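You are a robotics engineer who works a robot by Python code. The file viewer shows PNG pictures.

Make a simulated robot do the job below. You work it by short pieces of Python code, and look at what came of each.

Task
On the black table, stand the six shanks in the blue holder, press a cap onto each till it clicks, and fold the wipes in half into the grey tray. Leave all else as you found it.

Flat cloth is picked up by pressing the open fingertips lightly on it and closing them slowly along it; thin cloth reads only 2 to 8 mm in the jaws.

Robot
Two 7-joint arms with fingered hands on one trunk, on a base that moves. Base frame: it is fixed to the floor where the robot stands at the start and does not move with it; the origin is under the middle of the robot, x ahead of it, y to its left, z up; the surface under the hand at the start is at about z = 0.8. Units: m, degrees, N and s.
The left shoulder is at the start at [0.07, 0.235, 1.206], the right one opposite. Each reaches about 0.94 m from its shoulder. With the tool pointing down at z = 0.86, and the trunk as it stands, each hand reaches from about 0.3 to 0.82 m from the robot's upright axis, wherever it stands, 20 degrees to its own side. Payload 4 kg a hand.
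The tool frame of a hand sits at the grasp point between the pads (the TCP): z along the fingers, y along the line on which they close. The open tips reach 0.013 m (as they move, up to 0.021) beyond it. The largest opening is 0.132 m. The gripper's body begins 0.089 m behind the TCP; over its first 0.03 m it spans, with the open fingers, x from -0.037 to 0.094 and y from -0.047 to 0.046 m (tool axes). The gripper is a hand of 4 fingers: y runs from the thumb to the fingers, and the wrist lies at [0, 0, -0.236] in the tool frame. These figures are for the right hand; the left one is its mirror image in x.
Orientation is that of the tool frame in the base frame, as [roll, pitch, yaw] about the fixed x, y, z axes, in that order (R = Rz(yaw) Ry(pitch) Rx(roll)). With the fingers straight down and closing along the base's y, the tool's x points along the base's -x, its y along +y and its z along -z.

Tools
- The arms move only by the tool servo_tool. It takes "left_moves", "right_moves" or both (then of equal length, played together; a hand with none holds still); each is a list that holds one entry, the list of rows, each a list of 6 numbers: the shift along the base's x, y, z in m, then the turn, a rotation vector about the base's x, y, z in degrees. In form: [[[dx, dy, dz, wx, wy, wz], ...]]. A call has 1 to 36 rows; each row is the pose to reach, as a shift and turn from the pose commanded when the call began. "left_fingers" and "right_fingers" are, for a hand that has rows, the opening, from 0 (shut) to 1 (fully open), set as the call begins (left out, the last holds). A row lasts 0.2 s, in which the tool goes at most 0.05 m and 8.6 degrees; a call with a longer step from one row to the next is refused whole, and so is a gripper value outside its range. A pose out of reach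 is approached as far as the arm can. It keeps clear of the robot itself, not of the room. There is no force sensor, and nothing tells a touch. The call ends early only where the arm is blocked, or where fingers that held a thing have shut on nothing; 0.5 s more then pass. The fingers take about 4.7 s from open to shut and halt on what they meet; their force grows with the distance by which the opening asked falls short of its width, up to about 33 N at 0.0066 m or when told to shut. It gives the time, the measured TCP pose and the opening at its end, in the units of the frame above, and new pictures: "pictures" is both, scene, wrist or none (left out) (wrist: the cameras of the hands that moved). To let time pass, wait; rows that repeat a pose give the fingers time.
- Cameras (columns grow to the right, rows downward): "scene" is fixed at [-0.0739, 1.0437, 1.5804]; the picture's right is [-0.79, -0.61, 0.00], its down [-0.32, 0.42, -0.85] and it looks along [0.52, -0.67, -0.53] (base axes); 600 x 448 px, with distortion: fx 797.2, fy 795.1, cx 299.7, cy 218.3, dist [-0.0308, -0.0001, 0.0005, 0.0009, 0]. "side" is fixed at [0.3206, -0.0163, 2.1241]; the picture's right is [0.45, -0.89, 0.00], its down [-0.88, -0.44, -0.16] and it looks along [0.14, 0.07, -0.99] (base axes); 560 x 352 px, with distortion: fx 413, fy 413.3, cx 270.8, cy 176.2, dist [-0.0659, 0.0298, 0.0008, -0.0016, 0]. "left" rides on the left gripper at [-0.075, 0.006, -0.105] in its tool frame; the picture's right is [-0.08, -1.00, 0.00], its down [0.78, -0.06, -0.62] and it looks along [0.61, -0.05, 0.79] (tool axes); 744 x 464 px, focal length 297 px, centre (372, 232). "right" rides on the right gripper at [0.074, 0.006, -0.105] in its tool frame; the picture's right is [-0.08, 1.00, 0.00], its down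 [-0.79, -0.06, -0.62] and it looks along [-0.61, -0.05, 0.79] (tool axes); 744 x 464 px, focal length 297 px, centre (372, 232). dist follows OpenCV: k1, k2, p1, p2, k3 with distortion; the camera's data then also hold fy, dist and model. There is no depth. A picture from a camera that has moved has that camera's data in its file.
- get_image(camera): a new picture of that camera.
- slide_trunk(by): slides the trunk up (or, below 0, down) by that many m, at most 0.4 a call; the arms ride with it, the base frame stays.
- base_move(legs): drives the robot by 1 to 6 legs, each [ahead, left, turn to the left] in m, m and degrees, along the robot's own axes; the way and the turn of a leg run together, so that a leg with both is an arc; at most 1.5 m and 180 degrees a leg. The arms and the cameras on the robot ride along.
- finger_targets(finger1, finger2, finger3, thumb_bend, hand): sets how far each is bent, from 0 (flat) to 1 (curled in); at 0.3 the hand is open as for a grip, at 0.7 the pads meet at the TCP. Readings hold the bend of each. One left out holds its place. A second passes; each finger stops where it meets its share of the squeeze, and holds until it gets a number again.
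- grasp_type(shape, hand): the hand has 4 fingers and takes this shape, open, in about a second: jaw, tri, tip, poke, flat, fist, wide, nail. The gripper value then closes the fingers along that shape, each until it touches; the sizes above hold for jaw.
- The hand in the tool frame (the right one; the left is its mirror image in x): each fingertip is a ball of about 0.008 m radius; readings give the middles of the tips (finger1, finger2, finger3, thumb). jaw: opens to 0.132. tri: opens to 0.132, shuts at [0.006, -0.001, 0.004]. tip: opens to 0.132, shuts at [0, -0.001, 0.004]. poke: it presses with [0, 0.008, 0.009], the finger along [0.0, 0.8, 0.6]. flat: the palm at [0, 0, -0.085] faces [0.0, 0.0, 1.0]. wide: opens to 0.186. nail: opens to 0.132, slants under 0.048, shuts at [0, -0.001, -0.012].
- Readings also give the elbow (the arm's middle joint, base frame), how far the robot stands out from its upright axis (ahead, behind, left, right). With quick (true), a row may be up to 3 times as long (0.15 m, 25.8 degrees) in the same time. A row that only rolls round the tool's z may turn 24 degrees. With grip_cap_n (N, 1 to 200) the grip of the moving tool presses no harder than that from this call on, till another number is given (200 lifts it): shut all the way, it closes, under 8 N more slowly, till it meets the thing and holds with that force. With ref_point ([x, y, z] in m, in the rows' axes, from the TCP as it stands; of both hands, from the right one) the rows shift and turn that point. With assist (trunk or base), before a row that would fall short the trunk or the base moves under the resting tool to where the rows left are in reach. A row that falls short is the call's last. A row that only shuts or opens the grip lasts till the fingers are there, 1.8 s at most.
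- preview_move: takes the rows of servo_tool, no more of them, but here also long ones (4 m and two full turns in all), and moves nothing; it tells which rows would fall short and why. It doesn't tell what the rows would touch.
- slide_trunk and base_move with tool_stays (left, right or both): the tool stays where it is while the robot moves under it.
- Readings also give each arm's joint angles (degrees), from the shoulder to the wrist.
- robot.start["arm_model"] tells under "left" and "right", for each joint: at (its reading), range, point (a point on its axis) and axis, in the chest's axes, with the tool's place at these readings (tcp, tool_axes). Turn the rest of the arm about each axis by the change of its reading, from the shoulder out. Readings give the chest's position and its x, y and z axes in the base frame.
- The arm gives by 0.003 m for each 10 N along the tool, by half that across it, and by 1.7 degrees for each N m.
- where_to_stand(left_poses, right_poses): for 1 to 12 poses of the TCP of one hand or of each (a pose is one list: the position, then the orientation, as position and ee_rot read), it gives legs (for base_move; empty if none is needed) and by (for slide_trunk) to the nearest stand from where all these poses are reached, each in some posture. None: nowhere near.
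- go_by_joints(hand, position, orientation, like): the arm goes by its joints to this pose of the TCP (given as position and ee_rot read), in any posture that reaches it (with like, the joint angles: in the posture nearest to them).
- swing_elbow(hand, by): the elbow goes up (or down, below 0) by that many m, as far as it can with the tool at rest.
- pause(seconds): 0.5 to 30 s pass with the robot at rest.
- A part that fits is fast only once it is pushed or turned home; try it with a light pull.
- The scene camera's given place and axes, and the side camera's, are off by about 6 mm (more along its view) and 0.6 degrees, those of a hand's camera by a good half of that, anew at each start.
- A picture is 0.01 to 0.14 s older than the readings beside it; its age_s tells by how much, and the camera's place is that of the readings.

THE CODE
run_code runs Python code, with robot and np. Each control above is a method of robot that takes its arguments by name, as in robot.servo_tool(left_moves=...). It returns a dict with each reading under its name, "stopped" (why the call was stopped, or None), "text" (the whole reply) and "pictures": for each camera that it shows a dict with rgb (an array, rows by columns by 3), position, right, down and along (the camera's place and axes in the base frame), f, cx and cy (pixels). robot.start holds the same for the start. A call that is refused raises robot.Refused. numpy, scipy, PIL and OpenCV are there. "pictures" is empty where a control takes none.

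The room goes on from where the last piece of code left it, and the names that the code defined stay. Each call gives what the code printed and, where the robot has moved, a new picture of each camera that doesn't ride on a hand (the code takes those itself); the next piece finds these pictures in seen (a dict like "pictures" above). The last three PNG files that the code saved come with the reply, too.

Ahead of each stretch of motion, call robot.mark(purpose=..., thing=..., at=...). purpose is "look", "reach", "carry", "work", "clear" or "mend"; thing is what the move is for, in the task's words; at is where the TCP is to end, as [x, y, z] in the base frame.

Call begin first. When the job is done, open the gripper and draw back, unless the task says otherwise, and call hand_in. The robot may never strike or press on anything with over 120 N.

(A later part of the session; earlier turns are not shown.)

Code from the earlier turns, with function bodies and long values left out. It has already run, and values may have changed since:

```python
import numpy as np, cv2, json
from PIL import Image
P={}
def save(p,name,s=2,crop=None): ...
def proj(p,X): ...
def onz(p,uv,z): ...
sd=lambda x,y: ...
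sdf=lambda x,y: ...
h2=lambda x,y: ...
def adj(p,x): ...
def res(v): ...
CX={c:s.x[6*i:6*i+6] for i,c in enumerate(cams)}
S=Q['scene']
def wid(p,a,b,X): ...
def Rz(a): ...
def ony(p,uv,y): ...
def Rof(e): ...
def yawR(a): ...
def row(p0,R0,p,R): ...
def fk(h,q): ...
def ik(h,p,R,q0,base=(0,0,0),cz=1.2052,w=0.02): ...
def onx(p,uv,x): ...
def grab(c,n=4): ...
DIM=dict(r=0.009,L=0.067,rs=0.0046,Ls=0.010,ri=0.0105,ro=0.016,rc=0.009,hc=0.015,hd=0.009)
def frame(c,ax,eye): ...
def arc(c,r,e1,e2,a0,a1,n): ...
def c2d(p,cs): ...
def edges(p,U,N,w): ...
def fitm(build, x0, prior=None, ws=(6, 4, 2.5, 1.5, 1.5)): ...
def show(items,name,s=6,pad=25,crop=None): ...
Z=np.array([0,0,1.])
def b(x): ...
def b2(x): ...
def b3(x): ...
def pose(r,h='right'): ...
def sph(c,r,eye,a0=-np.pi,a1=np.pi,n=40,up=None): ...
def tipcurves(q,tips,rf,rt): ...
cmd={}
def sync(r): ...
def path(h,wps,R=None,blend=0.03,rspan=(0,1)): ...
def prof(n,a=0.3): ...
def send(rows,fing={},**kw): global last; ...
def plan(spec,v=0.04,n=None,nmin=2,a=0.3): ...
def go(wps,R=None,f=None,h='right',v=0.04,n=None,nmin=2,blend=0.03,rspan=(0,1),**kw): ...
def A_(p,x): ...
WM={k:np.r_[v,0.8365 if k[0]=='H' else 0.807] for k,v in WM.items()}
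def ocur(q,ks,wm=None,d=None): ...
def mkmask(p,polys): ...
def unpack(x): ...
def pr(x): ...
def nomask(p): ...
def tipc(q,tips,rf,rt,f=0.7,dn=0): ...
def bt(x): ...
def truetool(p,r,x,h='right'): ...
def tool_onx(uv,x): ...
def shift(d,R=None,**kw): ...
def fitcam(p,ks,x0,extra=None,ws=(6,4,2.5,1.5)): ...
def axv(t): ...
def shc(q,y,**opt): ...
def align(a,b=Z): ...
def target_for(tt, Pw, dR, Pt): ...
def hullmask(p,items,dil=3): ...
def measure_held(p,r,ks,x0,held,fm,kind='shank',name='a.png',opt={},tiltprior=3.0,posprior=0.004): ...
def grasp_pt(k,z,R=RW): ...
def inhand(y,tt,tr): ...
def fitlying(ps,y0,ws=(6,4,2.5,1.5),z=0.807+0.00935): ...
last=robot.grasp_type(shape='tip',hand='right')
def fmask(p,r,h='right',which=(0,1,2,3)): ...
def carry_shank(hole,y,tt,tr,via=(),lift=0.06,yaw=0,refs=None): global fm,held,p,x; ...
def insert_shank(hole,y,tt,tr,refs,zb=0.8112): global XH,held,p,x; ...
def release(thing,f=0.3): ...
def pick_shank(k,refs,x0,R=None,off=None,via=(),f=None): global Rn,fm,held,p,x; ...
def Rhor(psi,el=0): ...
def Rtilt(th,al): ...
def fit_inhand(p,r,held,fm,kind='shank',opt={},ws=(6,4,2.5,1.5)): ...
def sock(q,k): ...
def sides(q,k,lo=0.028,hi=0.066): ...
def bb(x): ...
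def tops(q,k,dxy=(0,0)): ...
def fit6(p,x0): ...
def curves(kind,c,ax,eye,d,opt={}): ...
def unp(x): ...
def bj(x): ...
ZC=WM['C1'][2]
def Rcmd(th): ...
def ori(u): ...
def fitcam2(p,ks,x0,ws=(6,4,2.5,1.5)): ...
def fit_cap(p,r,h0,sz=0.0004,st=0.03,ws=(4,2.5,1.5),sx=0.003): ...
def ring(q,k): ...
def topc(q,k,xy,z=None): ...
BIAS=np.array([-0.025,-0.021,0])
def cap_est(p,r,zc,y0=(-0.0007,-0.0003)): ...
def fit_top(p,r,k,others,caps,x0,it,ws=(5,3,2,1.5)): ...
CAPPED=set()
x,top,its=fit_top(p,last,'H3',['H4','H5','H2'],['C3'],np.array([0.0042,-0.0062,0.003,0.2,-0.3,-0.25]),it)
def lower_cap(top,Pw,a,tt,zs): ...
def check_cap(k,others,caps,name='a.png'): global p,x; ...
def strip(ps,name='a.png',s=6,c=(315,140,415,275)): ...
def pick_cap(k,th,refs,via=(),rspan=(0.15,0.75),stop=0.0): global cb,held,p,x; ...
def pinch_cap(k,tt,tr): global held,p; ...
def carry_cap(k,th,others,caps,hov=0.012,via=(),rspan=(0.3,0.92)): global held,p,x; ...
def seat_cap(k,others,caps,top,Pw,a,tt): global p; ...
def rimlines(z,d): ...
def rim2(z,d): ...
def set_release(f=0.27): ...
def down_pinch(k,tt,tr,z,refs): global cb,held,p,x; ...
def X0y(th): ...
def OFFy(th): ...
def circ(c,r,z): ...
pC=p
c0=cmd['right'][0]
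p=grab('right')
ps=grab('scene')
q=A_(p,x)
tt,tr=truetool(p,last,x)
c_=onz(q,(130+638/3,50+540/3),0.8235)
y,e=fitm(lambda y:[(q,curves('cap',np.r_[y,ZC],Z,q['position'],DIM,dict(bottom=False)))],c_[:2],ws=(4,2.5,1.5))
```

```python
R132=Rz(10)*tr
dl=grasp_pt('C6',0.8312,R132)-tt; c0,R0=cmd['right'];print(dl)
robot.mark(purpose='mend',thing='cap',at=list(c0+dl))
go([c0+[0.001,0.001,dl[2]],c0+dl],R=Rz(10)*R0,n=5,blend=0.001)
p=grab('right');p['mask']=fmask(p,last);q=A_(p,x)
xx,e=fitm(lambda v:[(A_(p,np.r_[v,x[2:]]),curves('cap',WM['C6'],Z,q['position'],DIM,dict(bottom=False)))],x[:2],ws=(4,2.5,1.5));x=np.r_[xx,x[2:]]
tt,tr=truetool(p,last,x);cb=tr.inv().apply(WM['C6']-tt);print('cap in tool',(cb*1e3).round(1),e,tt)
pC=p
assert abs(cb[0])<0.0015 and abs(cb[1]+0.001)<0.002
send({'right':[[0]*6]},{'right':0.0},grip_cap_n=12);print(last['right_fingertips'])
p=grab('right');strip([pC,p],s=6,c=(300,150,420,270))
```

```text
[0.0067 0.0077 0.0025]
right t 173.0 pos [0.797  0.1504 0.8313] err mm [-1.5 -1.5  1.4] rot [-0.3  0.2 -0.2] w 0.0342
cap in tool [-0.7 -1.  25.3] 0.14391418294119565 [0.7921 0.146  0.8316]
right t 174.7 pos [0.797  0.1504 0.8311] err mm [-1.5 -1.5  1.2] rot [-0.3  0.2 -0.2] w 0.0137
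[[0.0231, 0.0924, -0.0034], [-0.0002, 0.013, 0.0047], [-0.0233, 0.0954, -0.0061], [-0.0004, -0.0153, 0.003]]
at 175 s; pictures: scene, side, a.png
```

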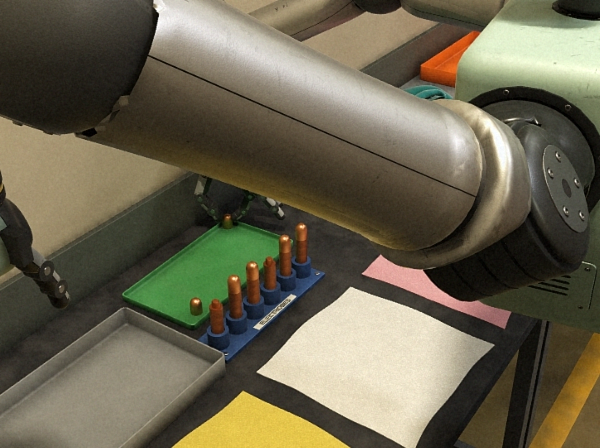

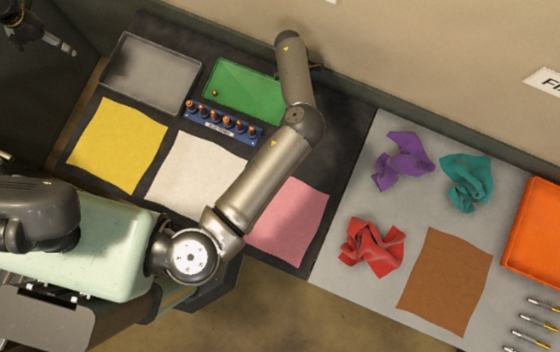

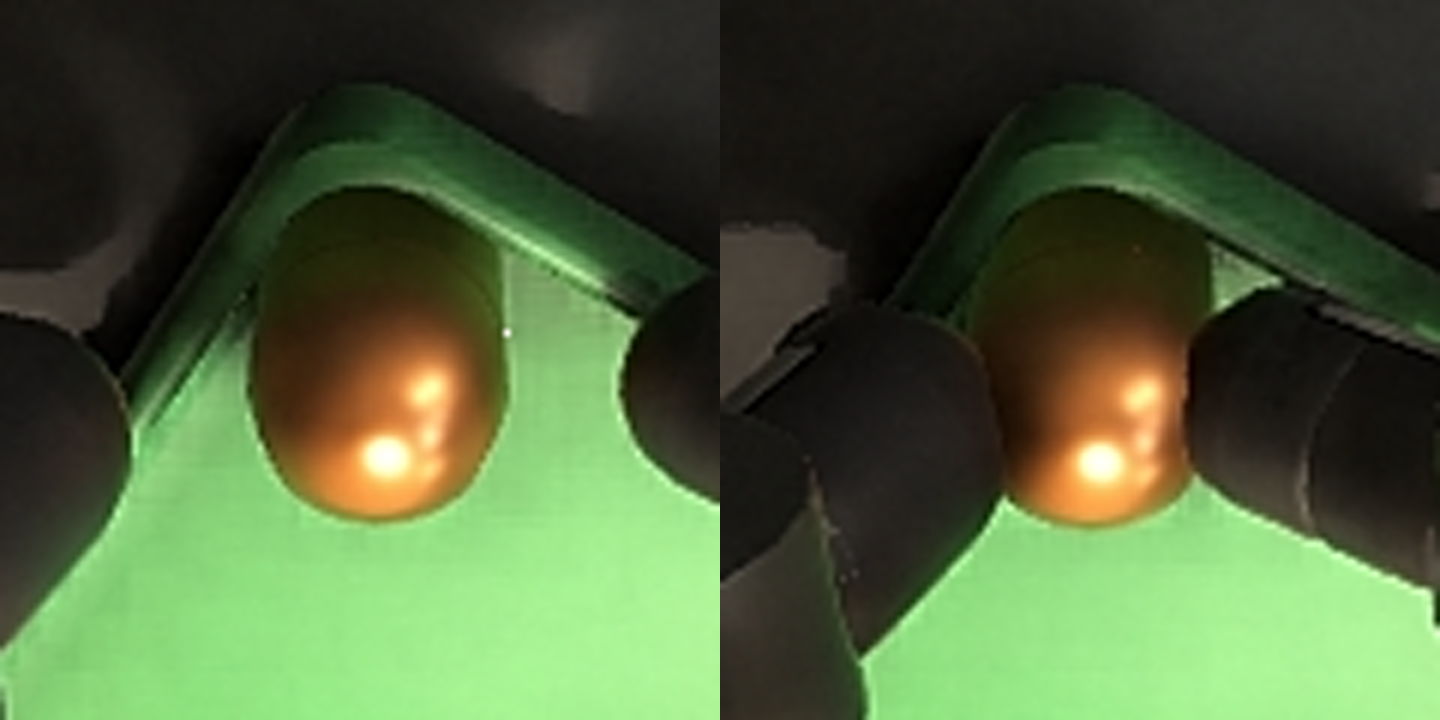

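```python
pC=p;c0=cmd['right'][0]
robot.mark(purpose='mend',thing='cap',at=list(c0+[-0.026,0.022,0]))
go([c0+[-0.002,0.002,0.0017],c0+[-0.022,0.019,0.0017],c0+[-0.026,0.022,0.0003]],blend=0.002,n=6)
p=grab('right');strip([pC,p],s=4,c=(270,120,450,280));print(last['right_fingertips'])
```

```text
right t 176.2 pos [0.7709 0.1721 0.8324] err mm [-1.6 -1.8  2.2] rot [-0.4  0.1 -0.3] w 0.0137
[[0.0238, 0.0783, 0.0024], [-0.0002, 0.013, 0.0047], [-0.0226, 0.0774, 0.0026], [-0.0004, -0.0153, 0.003]]
at 176 s; pictures: scene, side, a.png
```

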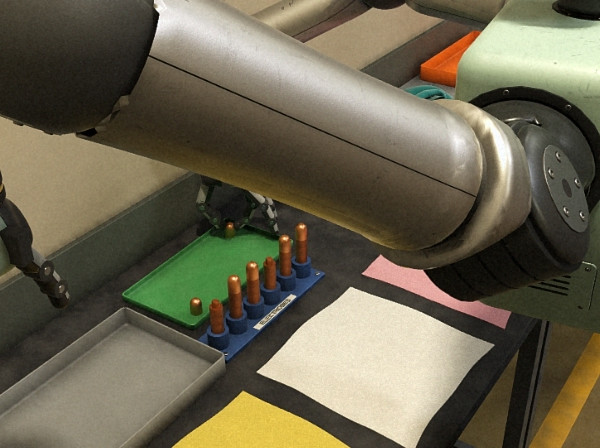

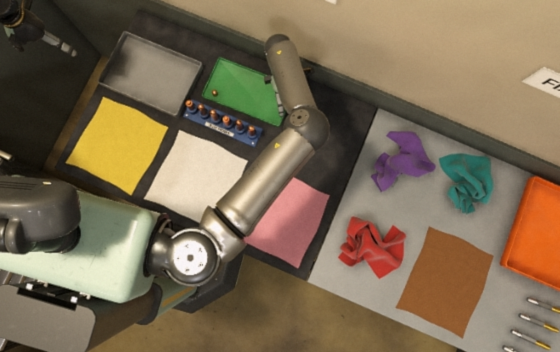

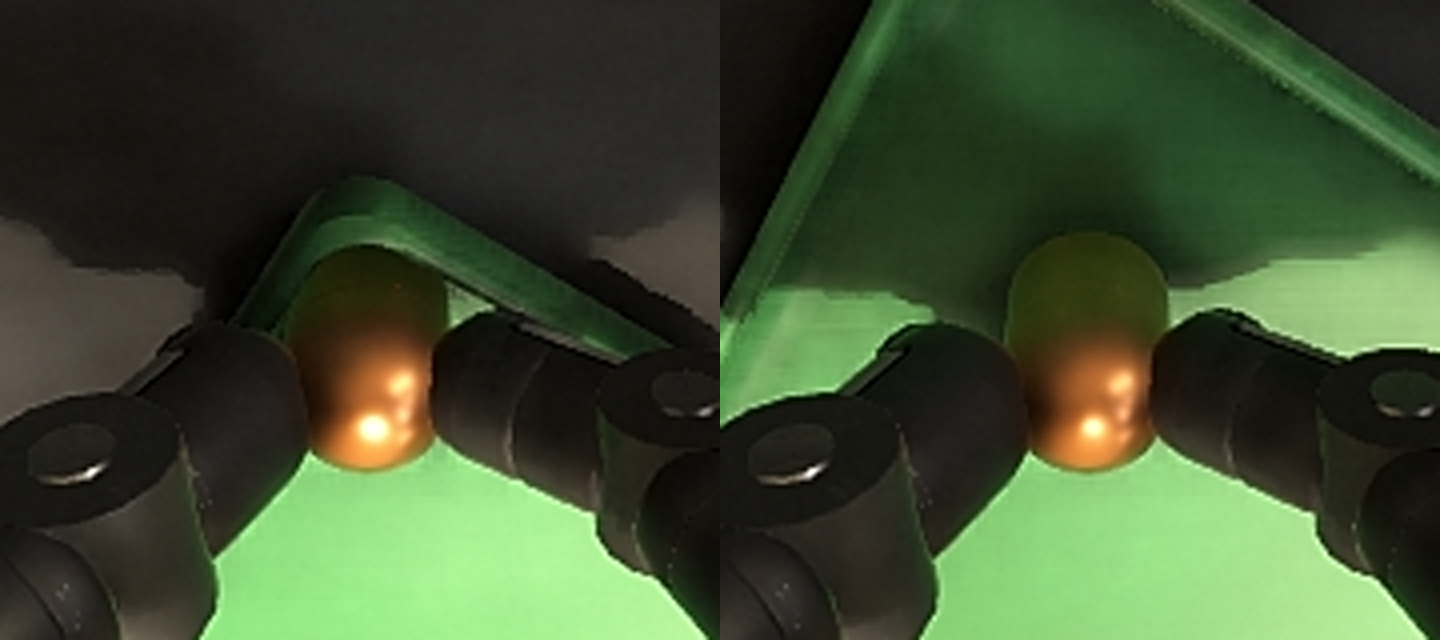

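```python
send({'right':[[0,0,-0.001,0,0,0]]*3},{'right':0.22},grip_cap_n=22);print(last['right_fingertips'])
p=grab('right');q=A_(p,x);q['mask']=fmask(p,last);tt,tr=truetool(p,last,x)
y,e=fitm(lambda y:[(q,curves('cap',np.r_[y,ZC],Z,q['position'],DIM))],(tt+tr.apply([0,-0.001,0]))[:2],ws=(4,2.5,1.5));WM['C6']=np.r_[y,ZC];print(y,e,tr.inv().apply(WM['C6']-tt)*1e3)
assert last['right_gripper_width']>0.025
dl=grasp_pt('C6',0.8235,tr)-tt
shift(dl,n=3)
p=grab('right');p['mask']=fmask(p,last)
x,e=fitcam2(p,['C6'],x);tt,tr=truetool(p,last,x);cb=tr.inv().apply(WM['C6']-tt);print('cap in tool',(cb*1e3).round(1),round(e,2),last['right_fingertips'])
assert abs(cb[0])<0.0015 and abs(cb[1]+0.001)<0.002
send({'right':[[0]*6]},{'right':0.0});print(last['right_fingertips']); assert 0.0135<last['right_gripper_width']<0.0195
p=grab('right');held,it=cap_est(p,last,cb[2]-0.001);show(it,'b.png',s=6)
assert abs(held[0][1])<0.003
top,Pw,a,tt=carry_cap('H4',120,['H5','H6','H3'],[])
```

```text
right t 177.3 pos [0.7707 0.1729 0.8315] err mm [-1.8 -1.   2.3] rot [-0.3  0.2 -0.2] w 0.026
[[0.0233, 0.0851, -0.0004], [-0.0008, 0.0201, 0.0055], [-0.0235, 0.0853, -0.0004], [0.0003, -0.0214, 0.0026]]
[0.7668 0.1702] 0.20229710008620727 [-0.5323 -1.7934 25.5081]
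right t 178.4 pos [0.7712 0.1737 0.8227] err mm [-1.6 -1.2  1.8] rot [-0.3  0.2 -0.2] w 0.0302
cap in tool [ 0.3 -1.  16.1] 0.13 [[0.0221, 0.0989, -0.0084], [-0.0006, 0.0225, 0.0052], [-0.0232, 0.1035, -0.0138], [0.0001, -0.0232, 0.003]]
right t 179.9 pos [0.7712 0.1736 0.8225] err mm [-1.6 -1.3  1.6] rot [-0.3  0.2 -0.2] w 0.0171
[[0.0229, 0.0934, -0.0051], [-0.0002, 0.0137, 0.0042], [-0.0238, 0.0937, -0.0053], [0.0, -0.0168, 0.0027]]
cap in hand [ 0.3 -2.  15.1] [-0.007 -0.042 -0.999] 0.15
right t 182.9 pos [0.5895 0.2781 0.9165] err mm [-2.5 -1.   1.5] rot [ 0.   0.1 -0.1] w 0.0171
cap in hand [ 0.2 -1.9 15.1] [-0.026 -0.027 -0.999] 0.18
cam [ 6.99 -3.94  3.9   0.2  -0.31 -0.2 ] tops [-0.5  0.3  0.   0.   0.   0.   0.   0. ] 0.19
cap rel shoulder [-0.1  0.6 21.7] [-0.0241  0.0017  0.9997] OFF [ 0.0063  0.0048 -0.0026]
at 183 s; pictures: scene, side, b.png, a.png
```

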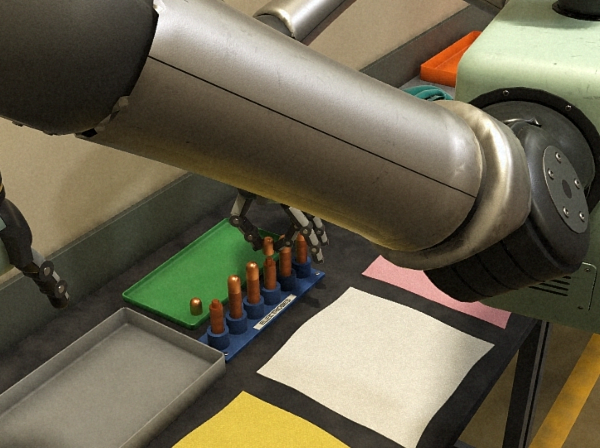

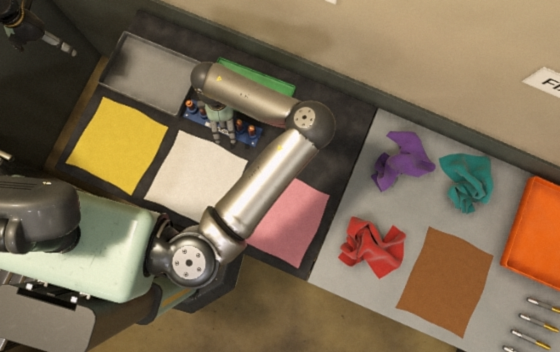

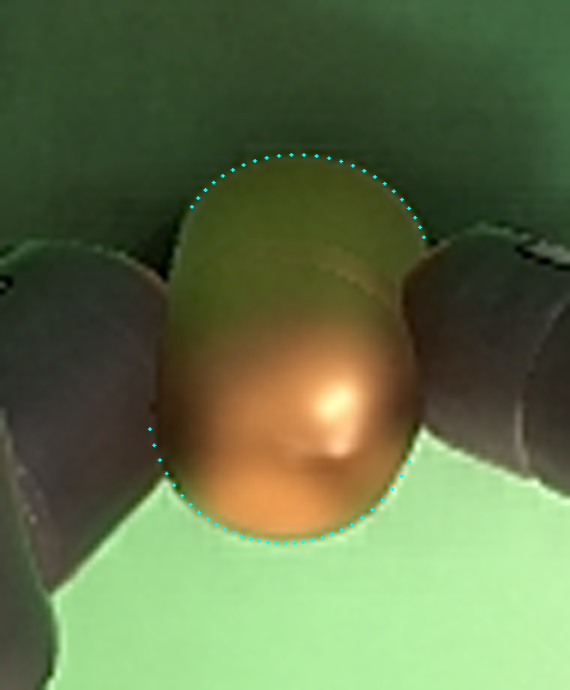

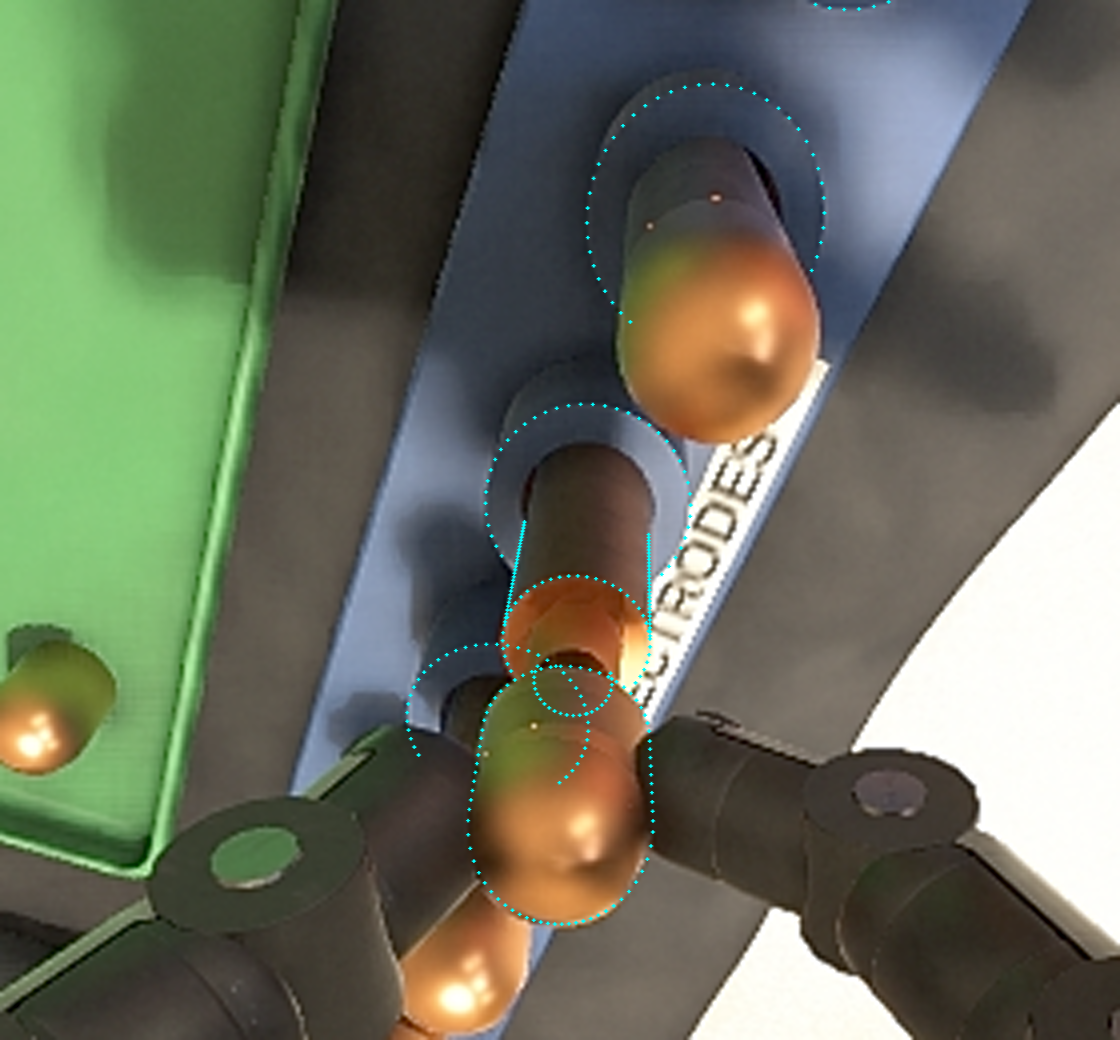

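```python
q=A_(p,x)
y,e=fitm(lambda y:[(q,curves('cap',np.r_[y,ZC],Z,q['position'],DIM))],WM['C1'][:2]+[-0.011,0.009]);print(y,e);WM['C1']=np.r_[y,ZC]
print('rim corner',onz(q,(220+150/4,20+868/4),0.8164),'left rim',onz(q,(220+20/4,20+848/4),0.8164),'near rim',onz(q,(220+215/4,20+500/4),0.8164))
seat_cap('H4',['H5','H6','H3'],['C1'],top,Pw,a,tt)
```

```text
[0.6642 0.3652] 0.14285705434285878
rim corner [0.6374 0.3969 0.8164] left rim [0.664  0.4041 0.8164] near rim [0.645  0.3091 0.8164]
right t 184.4 pos [0.5899 0.2773 0.8995] err mm [-2.6 -1.2  1.6] rot [-0.  -0.1 -0. ] w 0.0171
cap in hand [ 0.4 -1.8 15.1] [-0.026 -0.033 -0.999] 0.2
cam [ 7.22 -4.05  3.8   0.21 -0.28 -0.19] tops [-0.6  0.3  0.   0.   0.   0.   0.   0. ] 0.18
cap rel shoulder [ 0.  -0.7  4.7] [0.0017 0.0039 1.    ] tool z 0.9007 tips [-0.0002, 0.0137, 0.0042] [0.0003, -0.0168, 0.0025]
right t 185.5 pos [0.5916 0.2789 0.8931] err mm [-0.9  0.4 10.5] rot [ 0.2 -0.3 -0.1] w 0.0179
right t 186.5 pos [0.5907 0.2779 0.8978] err mm [-1.8 -0.6  1.2] rot [-0.  -0.1 -0. ] w 0.0171
at 186 s; pictures: scene, side, a.png
```

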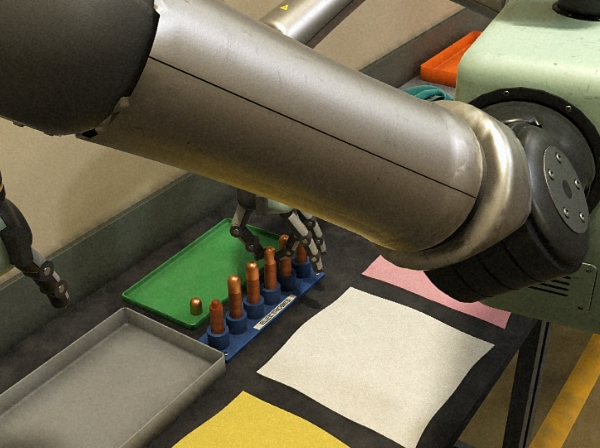

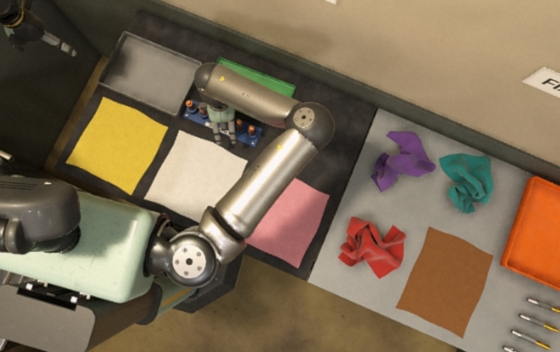

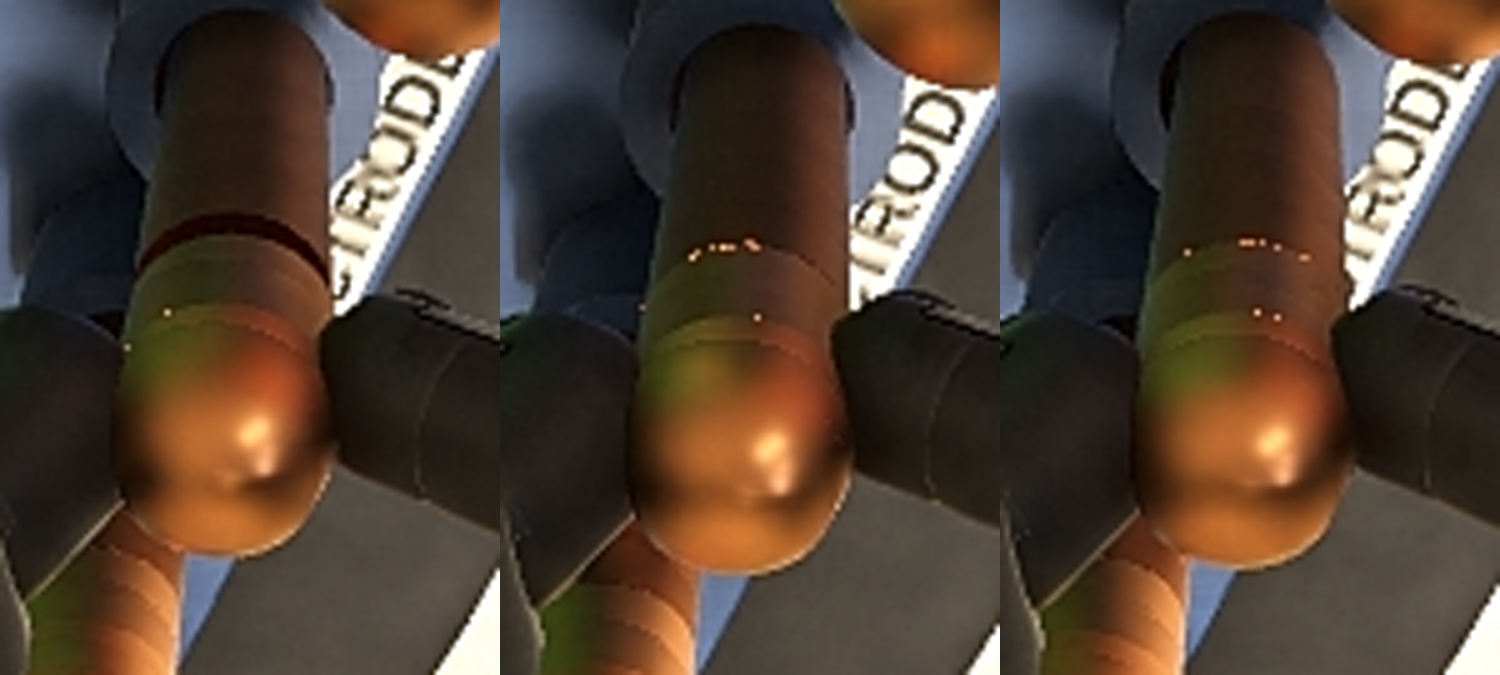

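```python
set_release(0.24);CAPPED.add('H4')
tt,tr=pick_cap('C1',190,[],stop=0.03,rspan=(0.15,0.8))
print(last['right_fingertips'])
show(ocur(A_(p,x),['C1'])+sum([ring(A_(p,x),k) for k in('H1','H2','H3','H4')],[]),'a.png',crop=(100,100,644,440),s=2.5)
```

```text
right t 187.1 pos [0.5905 0.2773 0.8942] err mm [-2.  -1.2  1.8] rot [-0.  -0.1 -0.1] w 0.0171
right t 188.6 pos [0.5901 0.2772 0.8944] err mm [-2.4 -1.3  2. ] rot [-0.  -0.1 -0. ] w 0.0333
right t 193.5 pos [0.6682 0.3691 0.8513] err mm [-1.3 -1.3  1.5] rot [-0.3  0.1 -0.1] w 0.0325
cam [ 6.15 -0.24  8.71  0.1  -0.1  -0.1 ] cap in tool [-0.2 -0.  44.6] 0.21 OFF [ 0.0049  0.0054 -0.0011]
[[0.0241, 0.102, -0.0118], [-0.0002, 0.0246, 0.0048], [-0.0226, 0.1015, -0.0123], [-0.0001, -0.0263, 0.0025]]
at 193 s; pictures: scene, side, b.png, a.png
```

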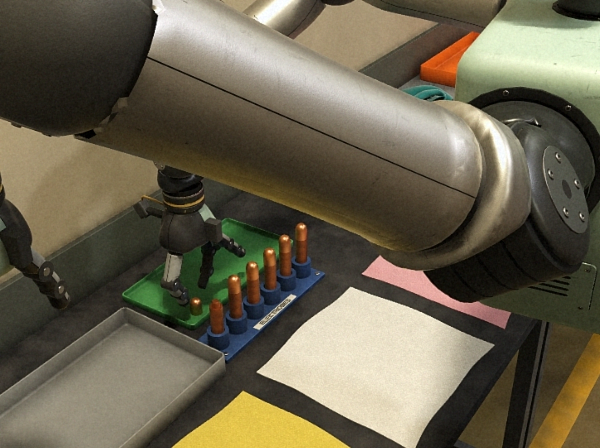

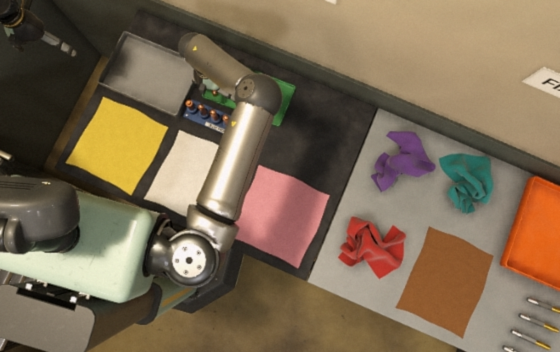

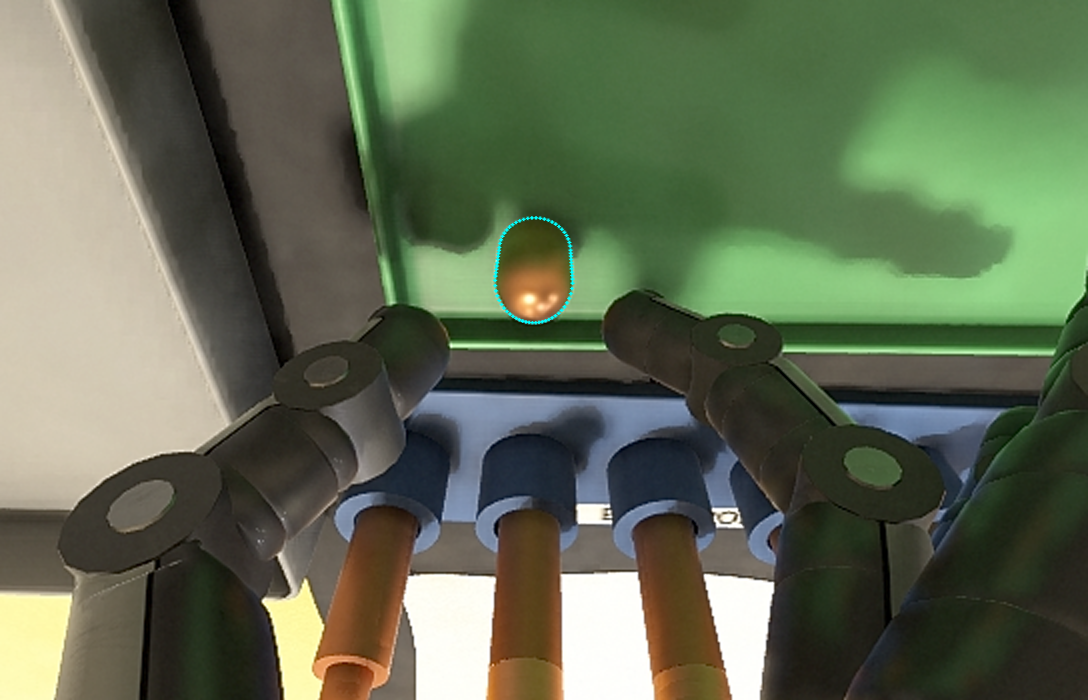

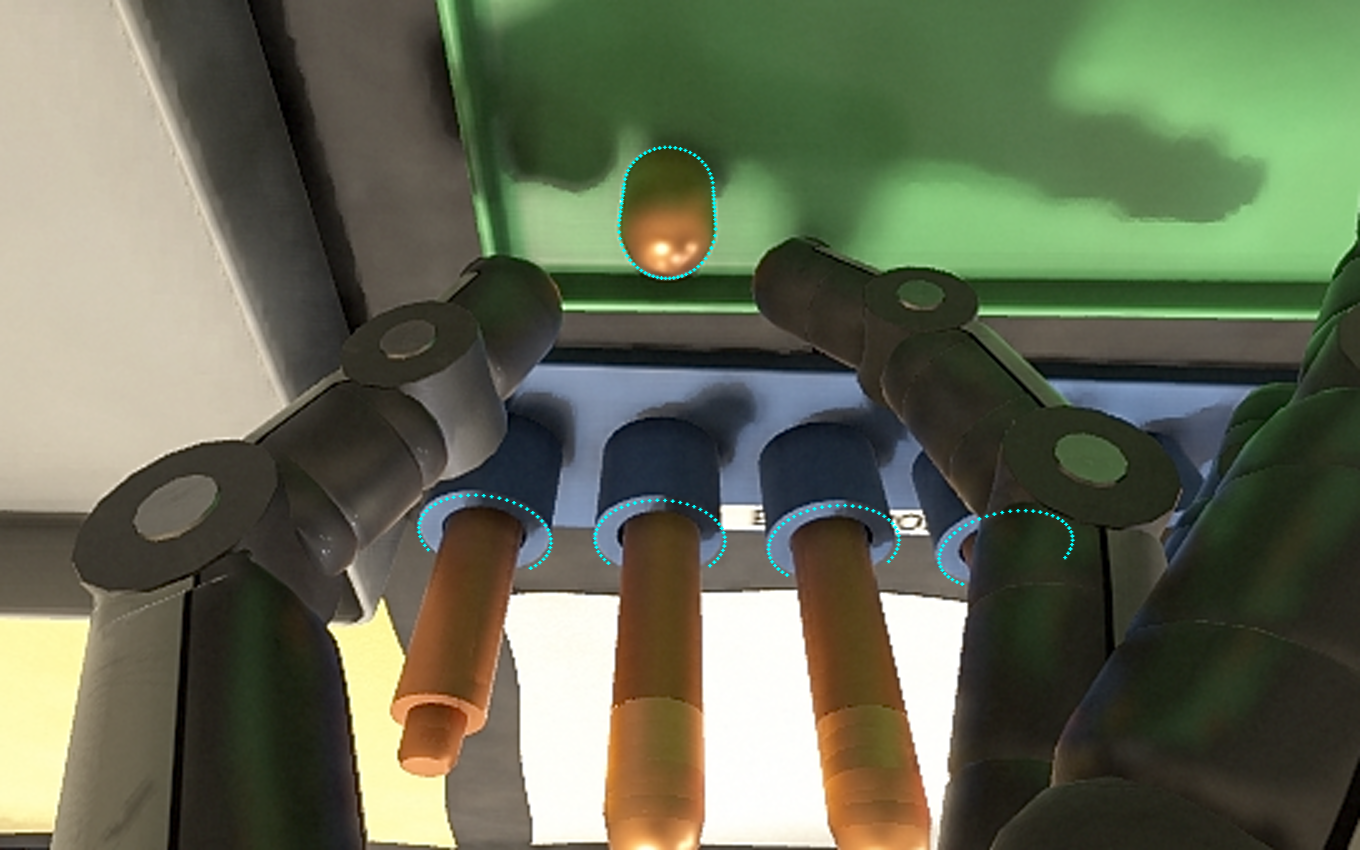

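```python
down_pinch('C1',tt,tr,0.8236,[])
top,Pw,a,tt=carry_cap('H1',123,['H2','H3'],[],rspan=(0.3,0.9))
```

```text
right t 194.6 pos [0.6673 0.3671 0.8241] err mm [-2.  -2.6  1.6] rot [-0.4  0.1 -0.1] w 0.0325
cap in tool [ 1.2 -1.7 17.3] 0.18
right t 196.3 pos [0.6676 0.368  0.8241] err mm [-1.7 -1.7  1.6] rot [-0.3  0.1 -0.1] w 0.014
[[0.0238, 0.0927, -0.0042], [0.0002, 0.0134, 0.0051], [-0.0226, 0.0927, -0.0039], [0.0002, -0.0164, 0.0025]]
cap in hand [-0.8 -0.9 16.3] [-0.09  -0.032 -0.995] 0.28
right t 200.2 pos [0.5856 0.4051 0.9176] err mm [-1.7 -1.2  1.4] rot [-0.1  0.1  0.1] w 0.014
cap in hand [ 0.1 -1.4 16.3] [-0.024  0.019 -1.   ] 0.38
cam [ 7.78 -3.94  4.82  0.2  -0.15 -0.2 ] tops [-0.3 -0.1  0.   0.   0.   0. ] 0.18
cap rel shoulder [ 1.1  0.4 20.8] [-0.008  -0.0897  0.9959] OFF [ 0.006   0.0048 -0.0018]
at 200 s; pictures: scene, side, b.png, a.png
```

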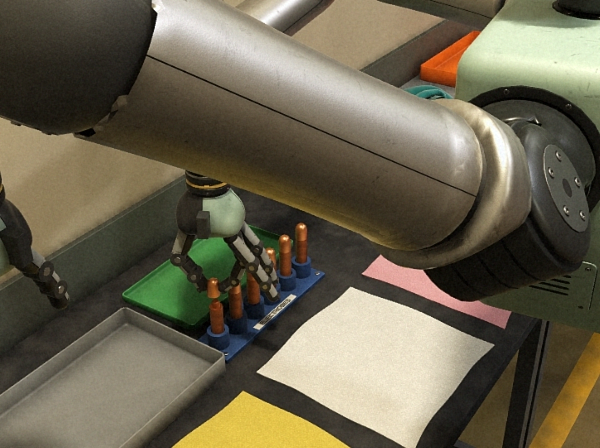

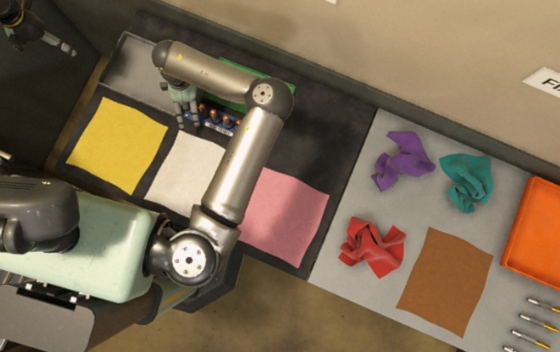

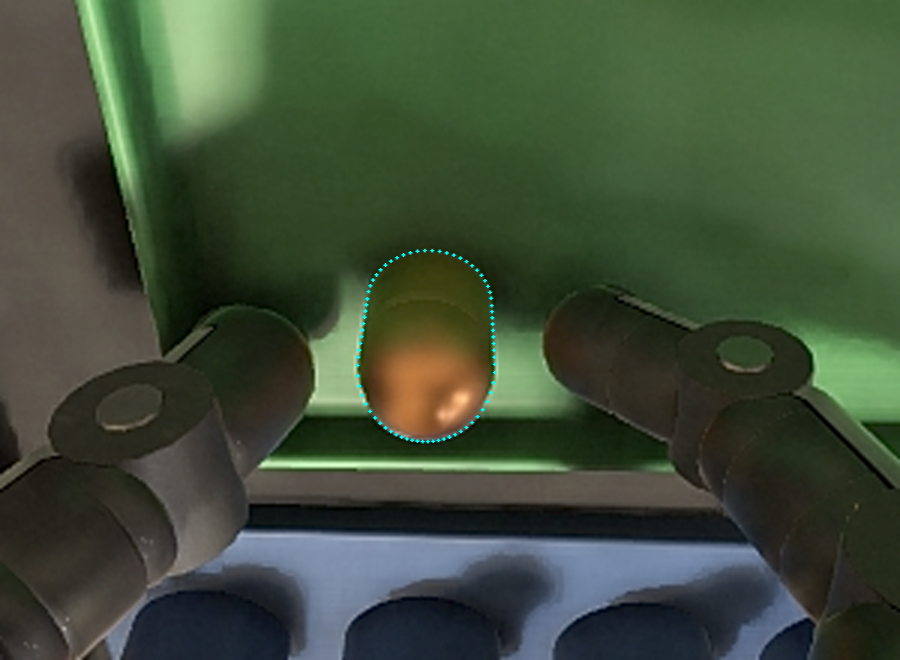

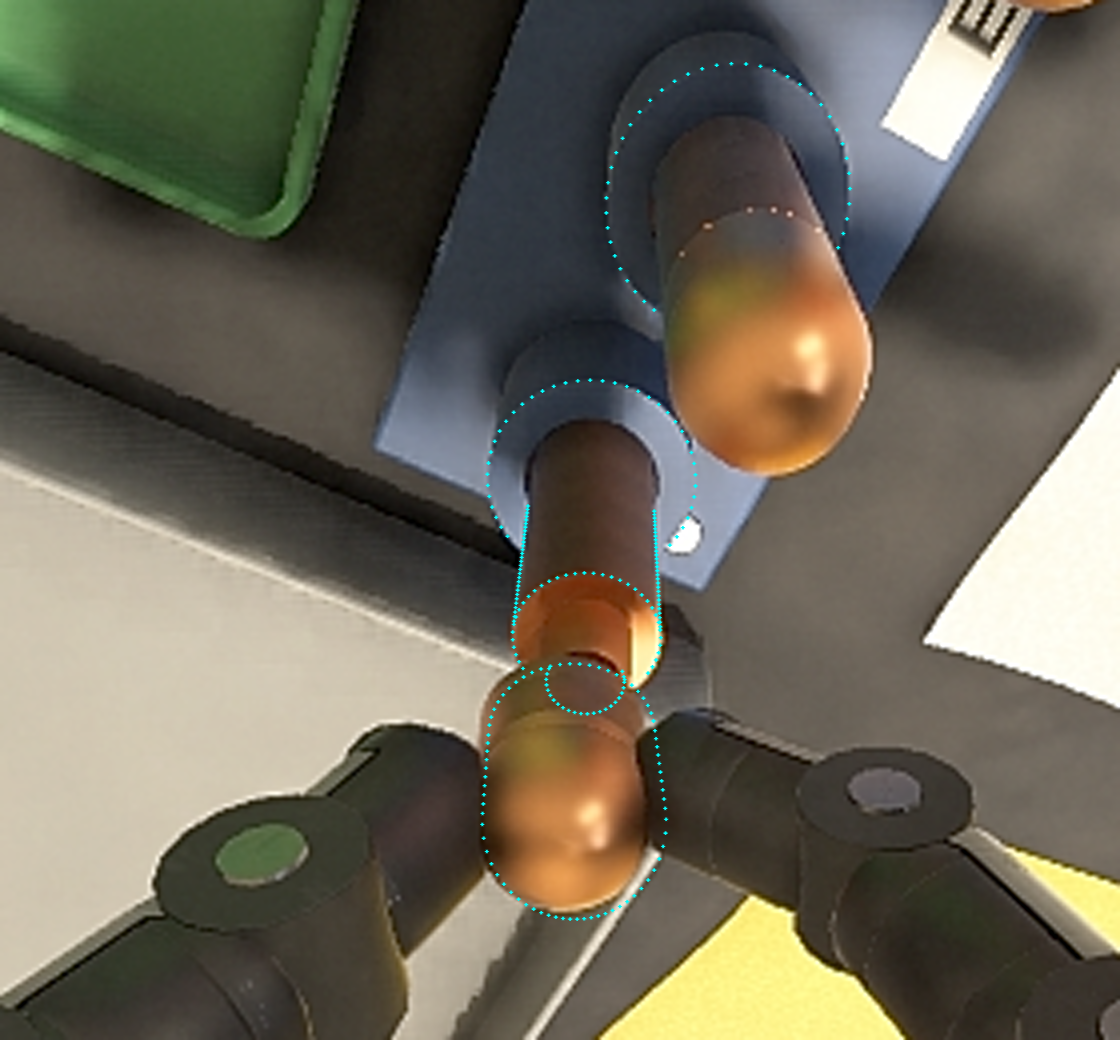

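```python
print(last['right_fingertips'])
res_=[]
for tx in (0.0,0.1,0.2,-0.1):
    h_,it=fit_cap(p,last,(np.array([-0.001,-0.002,0.0165]),np.array([tx,0.03,-1.])),sz=0.006,st=0.2,ws=(4,3,2,1.5,1.2));res_.append((h_,it))
A=show(res_[1][1],None,s=8,crop=(325,165,405,265));Bm=cv2.resize((255*(p['rgb'][165:265,325:405]/255.)**0.75).astype(np.uint8),None,fx=8,fy=8,interpolation=cv2.INTER_CUBIC)
Image.fromarray(np.hstack([A,Bm])).save('a.png')
ps=grab('scene');save(ps,'b.png',12,(180,255,260,350))
```

```text
[[0.0228, 0.0801, 0.0031], [0.0002, 0.0134, 0.0051], [-0.0232, 0.0858, 0.0], [0.0002, -0.0164, 0.0025]]
cap in hand [ 3.8 -1.7 10.5] [ 0.11   0.077 -0.991] 0.29
cap in hand [ 3.7 -1.7 10.7] [ 0.108  0.08  -0.991] 0.26
cap in hand [ 0.9 -2.3 16.7] [-0.007  0.035 -0.999] 0.15
cap in hand [ 6.7 -0.7  6.8] [-0.094 -0.054 -0.994] 0.16
at 200 s; pictures: a.png, b.png
```

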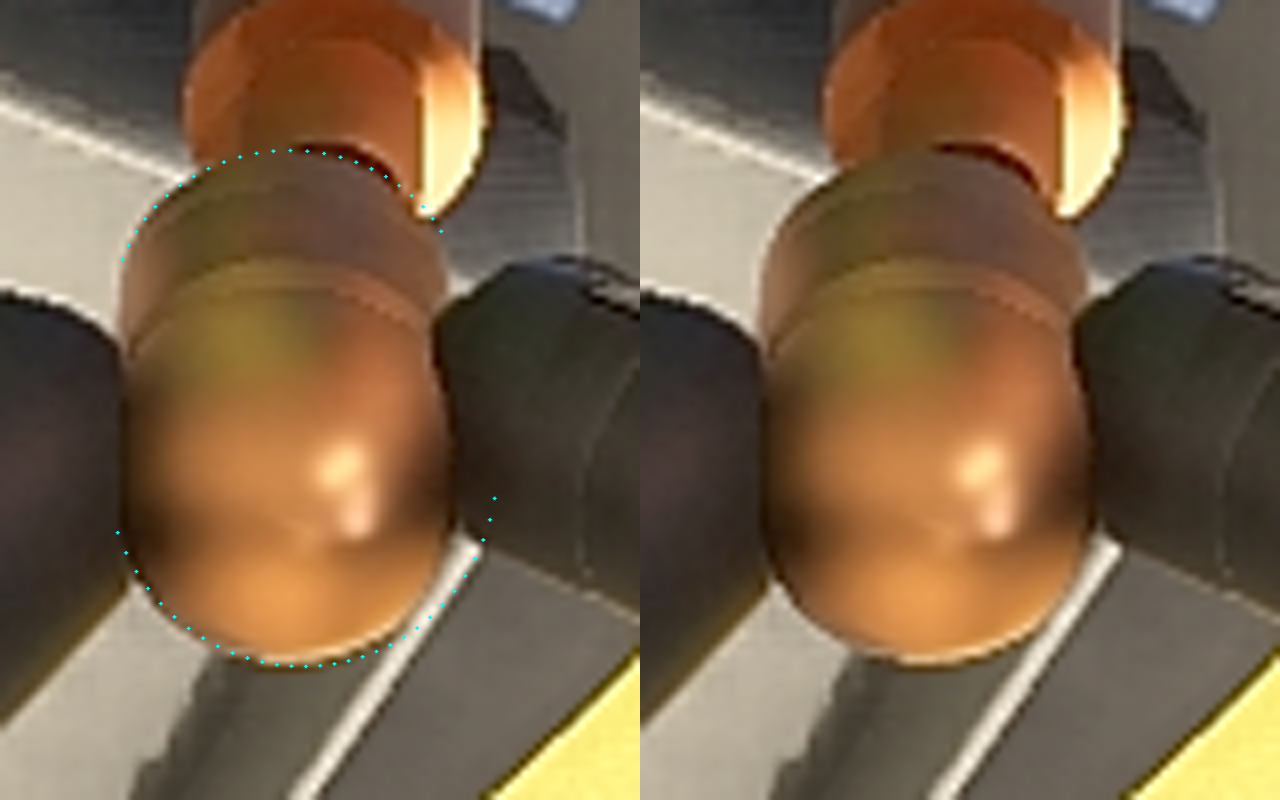

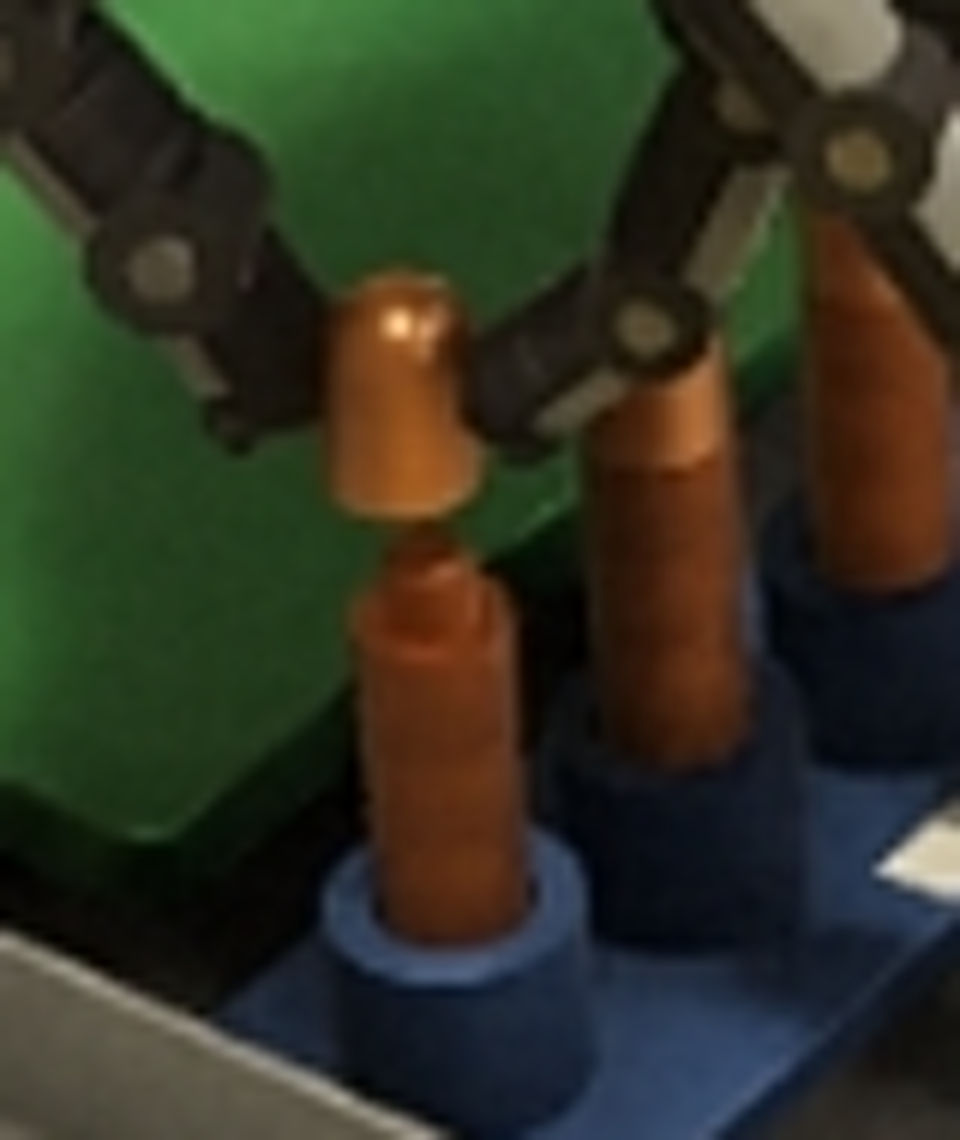

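```python
import inspect
print(res_[2][0], BIAS, held, Pw, a, top)
print(cmd['right'][0], cmd['right'][1].as_euler('xyz',degrees=True))
```

```text
(array([ 0.0009, -0.0023,  0.0167]), array([-0.0071,  0.0352, -0.9994])) [-0.025 -0.021  0.   ] (array([ 0.0001, -0.0014,  0.0163]), array([ 0.0013,  0.0397, -0.9992])) [0.5822 0.4032 0.9017] [-0.008  -0.0897  0.9959] [0.5811 0.4027 0.8809]
[0.5873 0.4063 0.9162] [-178.7282    3.7492  -57.0418]
at 200 s; pictures: none, as the robot has not moved
```

```python
ax_=res_[2][0][1]-BIAS; ax_/=np.linalg.norm(ax_)
held=(np.array([0.0009,-0.0023,0.0165]),ax_)
p=grab('right')
tt,tr=truetool(p,last,x); Pw=tt+tr.apply(held[0]); a=tr.apply(held[1])
print(Pw,a,top,tt,tr.as_euler('xyz',degrees=True))
save(p,'a.png',7,(300,120,440,290))
ps=grab('scene'); uv=proj(adj(ps,CX['scene']) if 'scene' in CX else S,top); print(uv)
save(ps,'b.png',10,(int(uv[0])-35,int(uv[1])-55,int(uv[0])+35,int(uv[1])+25))
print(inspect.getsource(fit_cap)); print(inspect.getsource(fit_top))
```

```text
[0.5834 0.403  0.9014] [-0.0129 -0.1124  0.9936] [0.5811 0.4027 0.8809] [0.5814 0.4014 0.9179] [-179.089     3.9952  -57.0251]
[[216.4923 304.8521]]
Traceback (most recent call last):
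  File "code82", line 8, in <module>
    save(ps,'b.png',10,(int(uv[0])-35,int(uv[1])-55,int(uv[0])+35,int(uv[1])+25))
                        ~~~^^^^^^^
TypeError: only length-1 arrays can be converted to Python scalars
at 200 s; pictures: a.png
```

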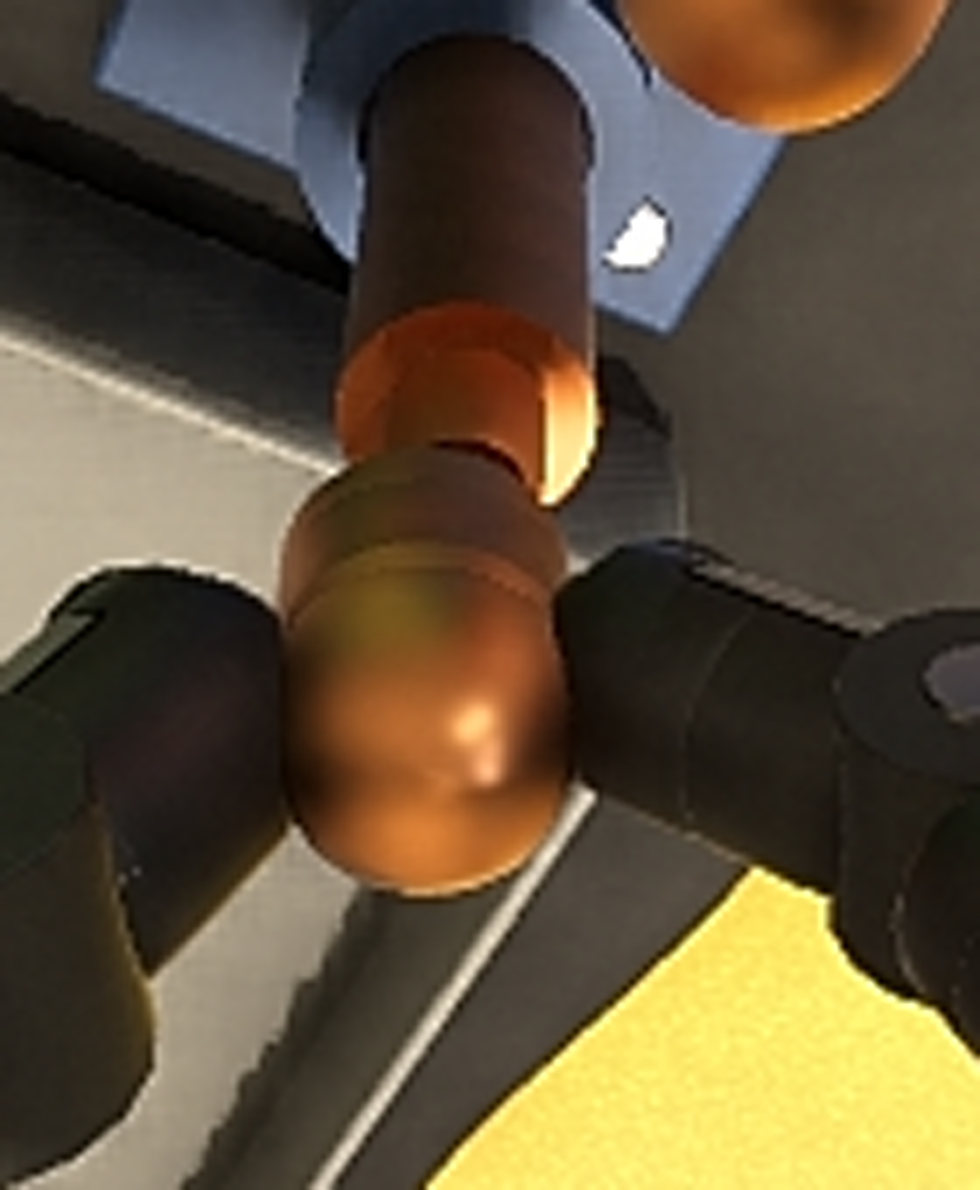

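```python
from PIL import Image, ImageDraw
import cv2
uv=uv[0]
q=adj(ps,CX['scene']) if 'scene' in CX else S
c=(int(uv[0])-35,int(uv[1])-50,int(uv[0])+35,int(uv[1])+30); s=12
im=Image.fromarray(ps['rgb']).crop(c).resize(((c[2]-c[0])*s,(c[3]-c[1])*s),Image.BICUBIC); d_=ImageDraw.Draw(im)
def ln(P0,P1,col):
    u=proj(q,np.array([P0,P1])); u=(u+0.5-np.array(c[:2]))*s; d_.line([tuple(u[0]),tuple(u[1])],fill=col,width=1)
ln(top-[0,0,0.04],top+[0,0,0.06],'lime'); ln(Pw,Pw+a*0.04,'red')
im.save('b.png')
```

```text
at 200 s; pictures: b.png
```

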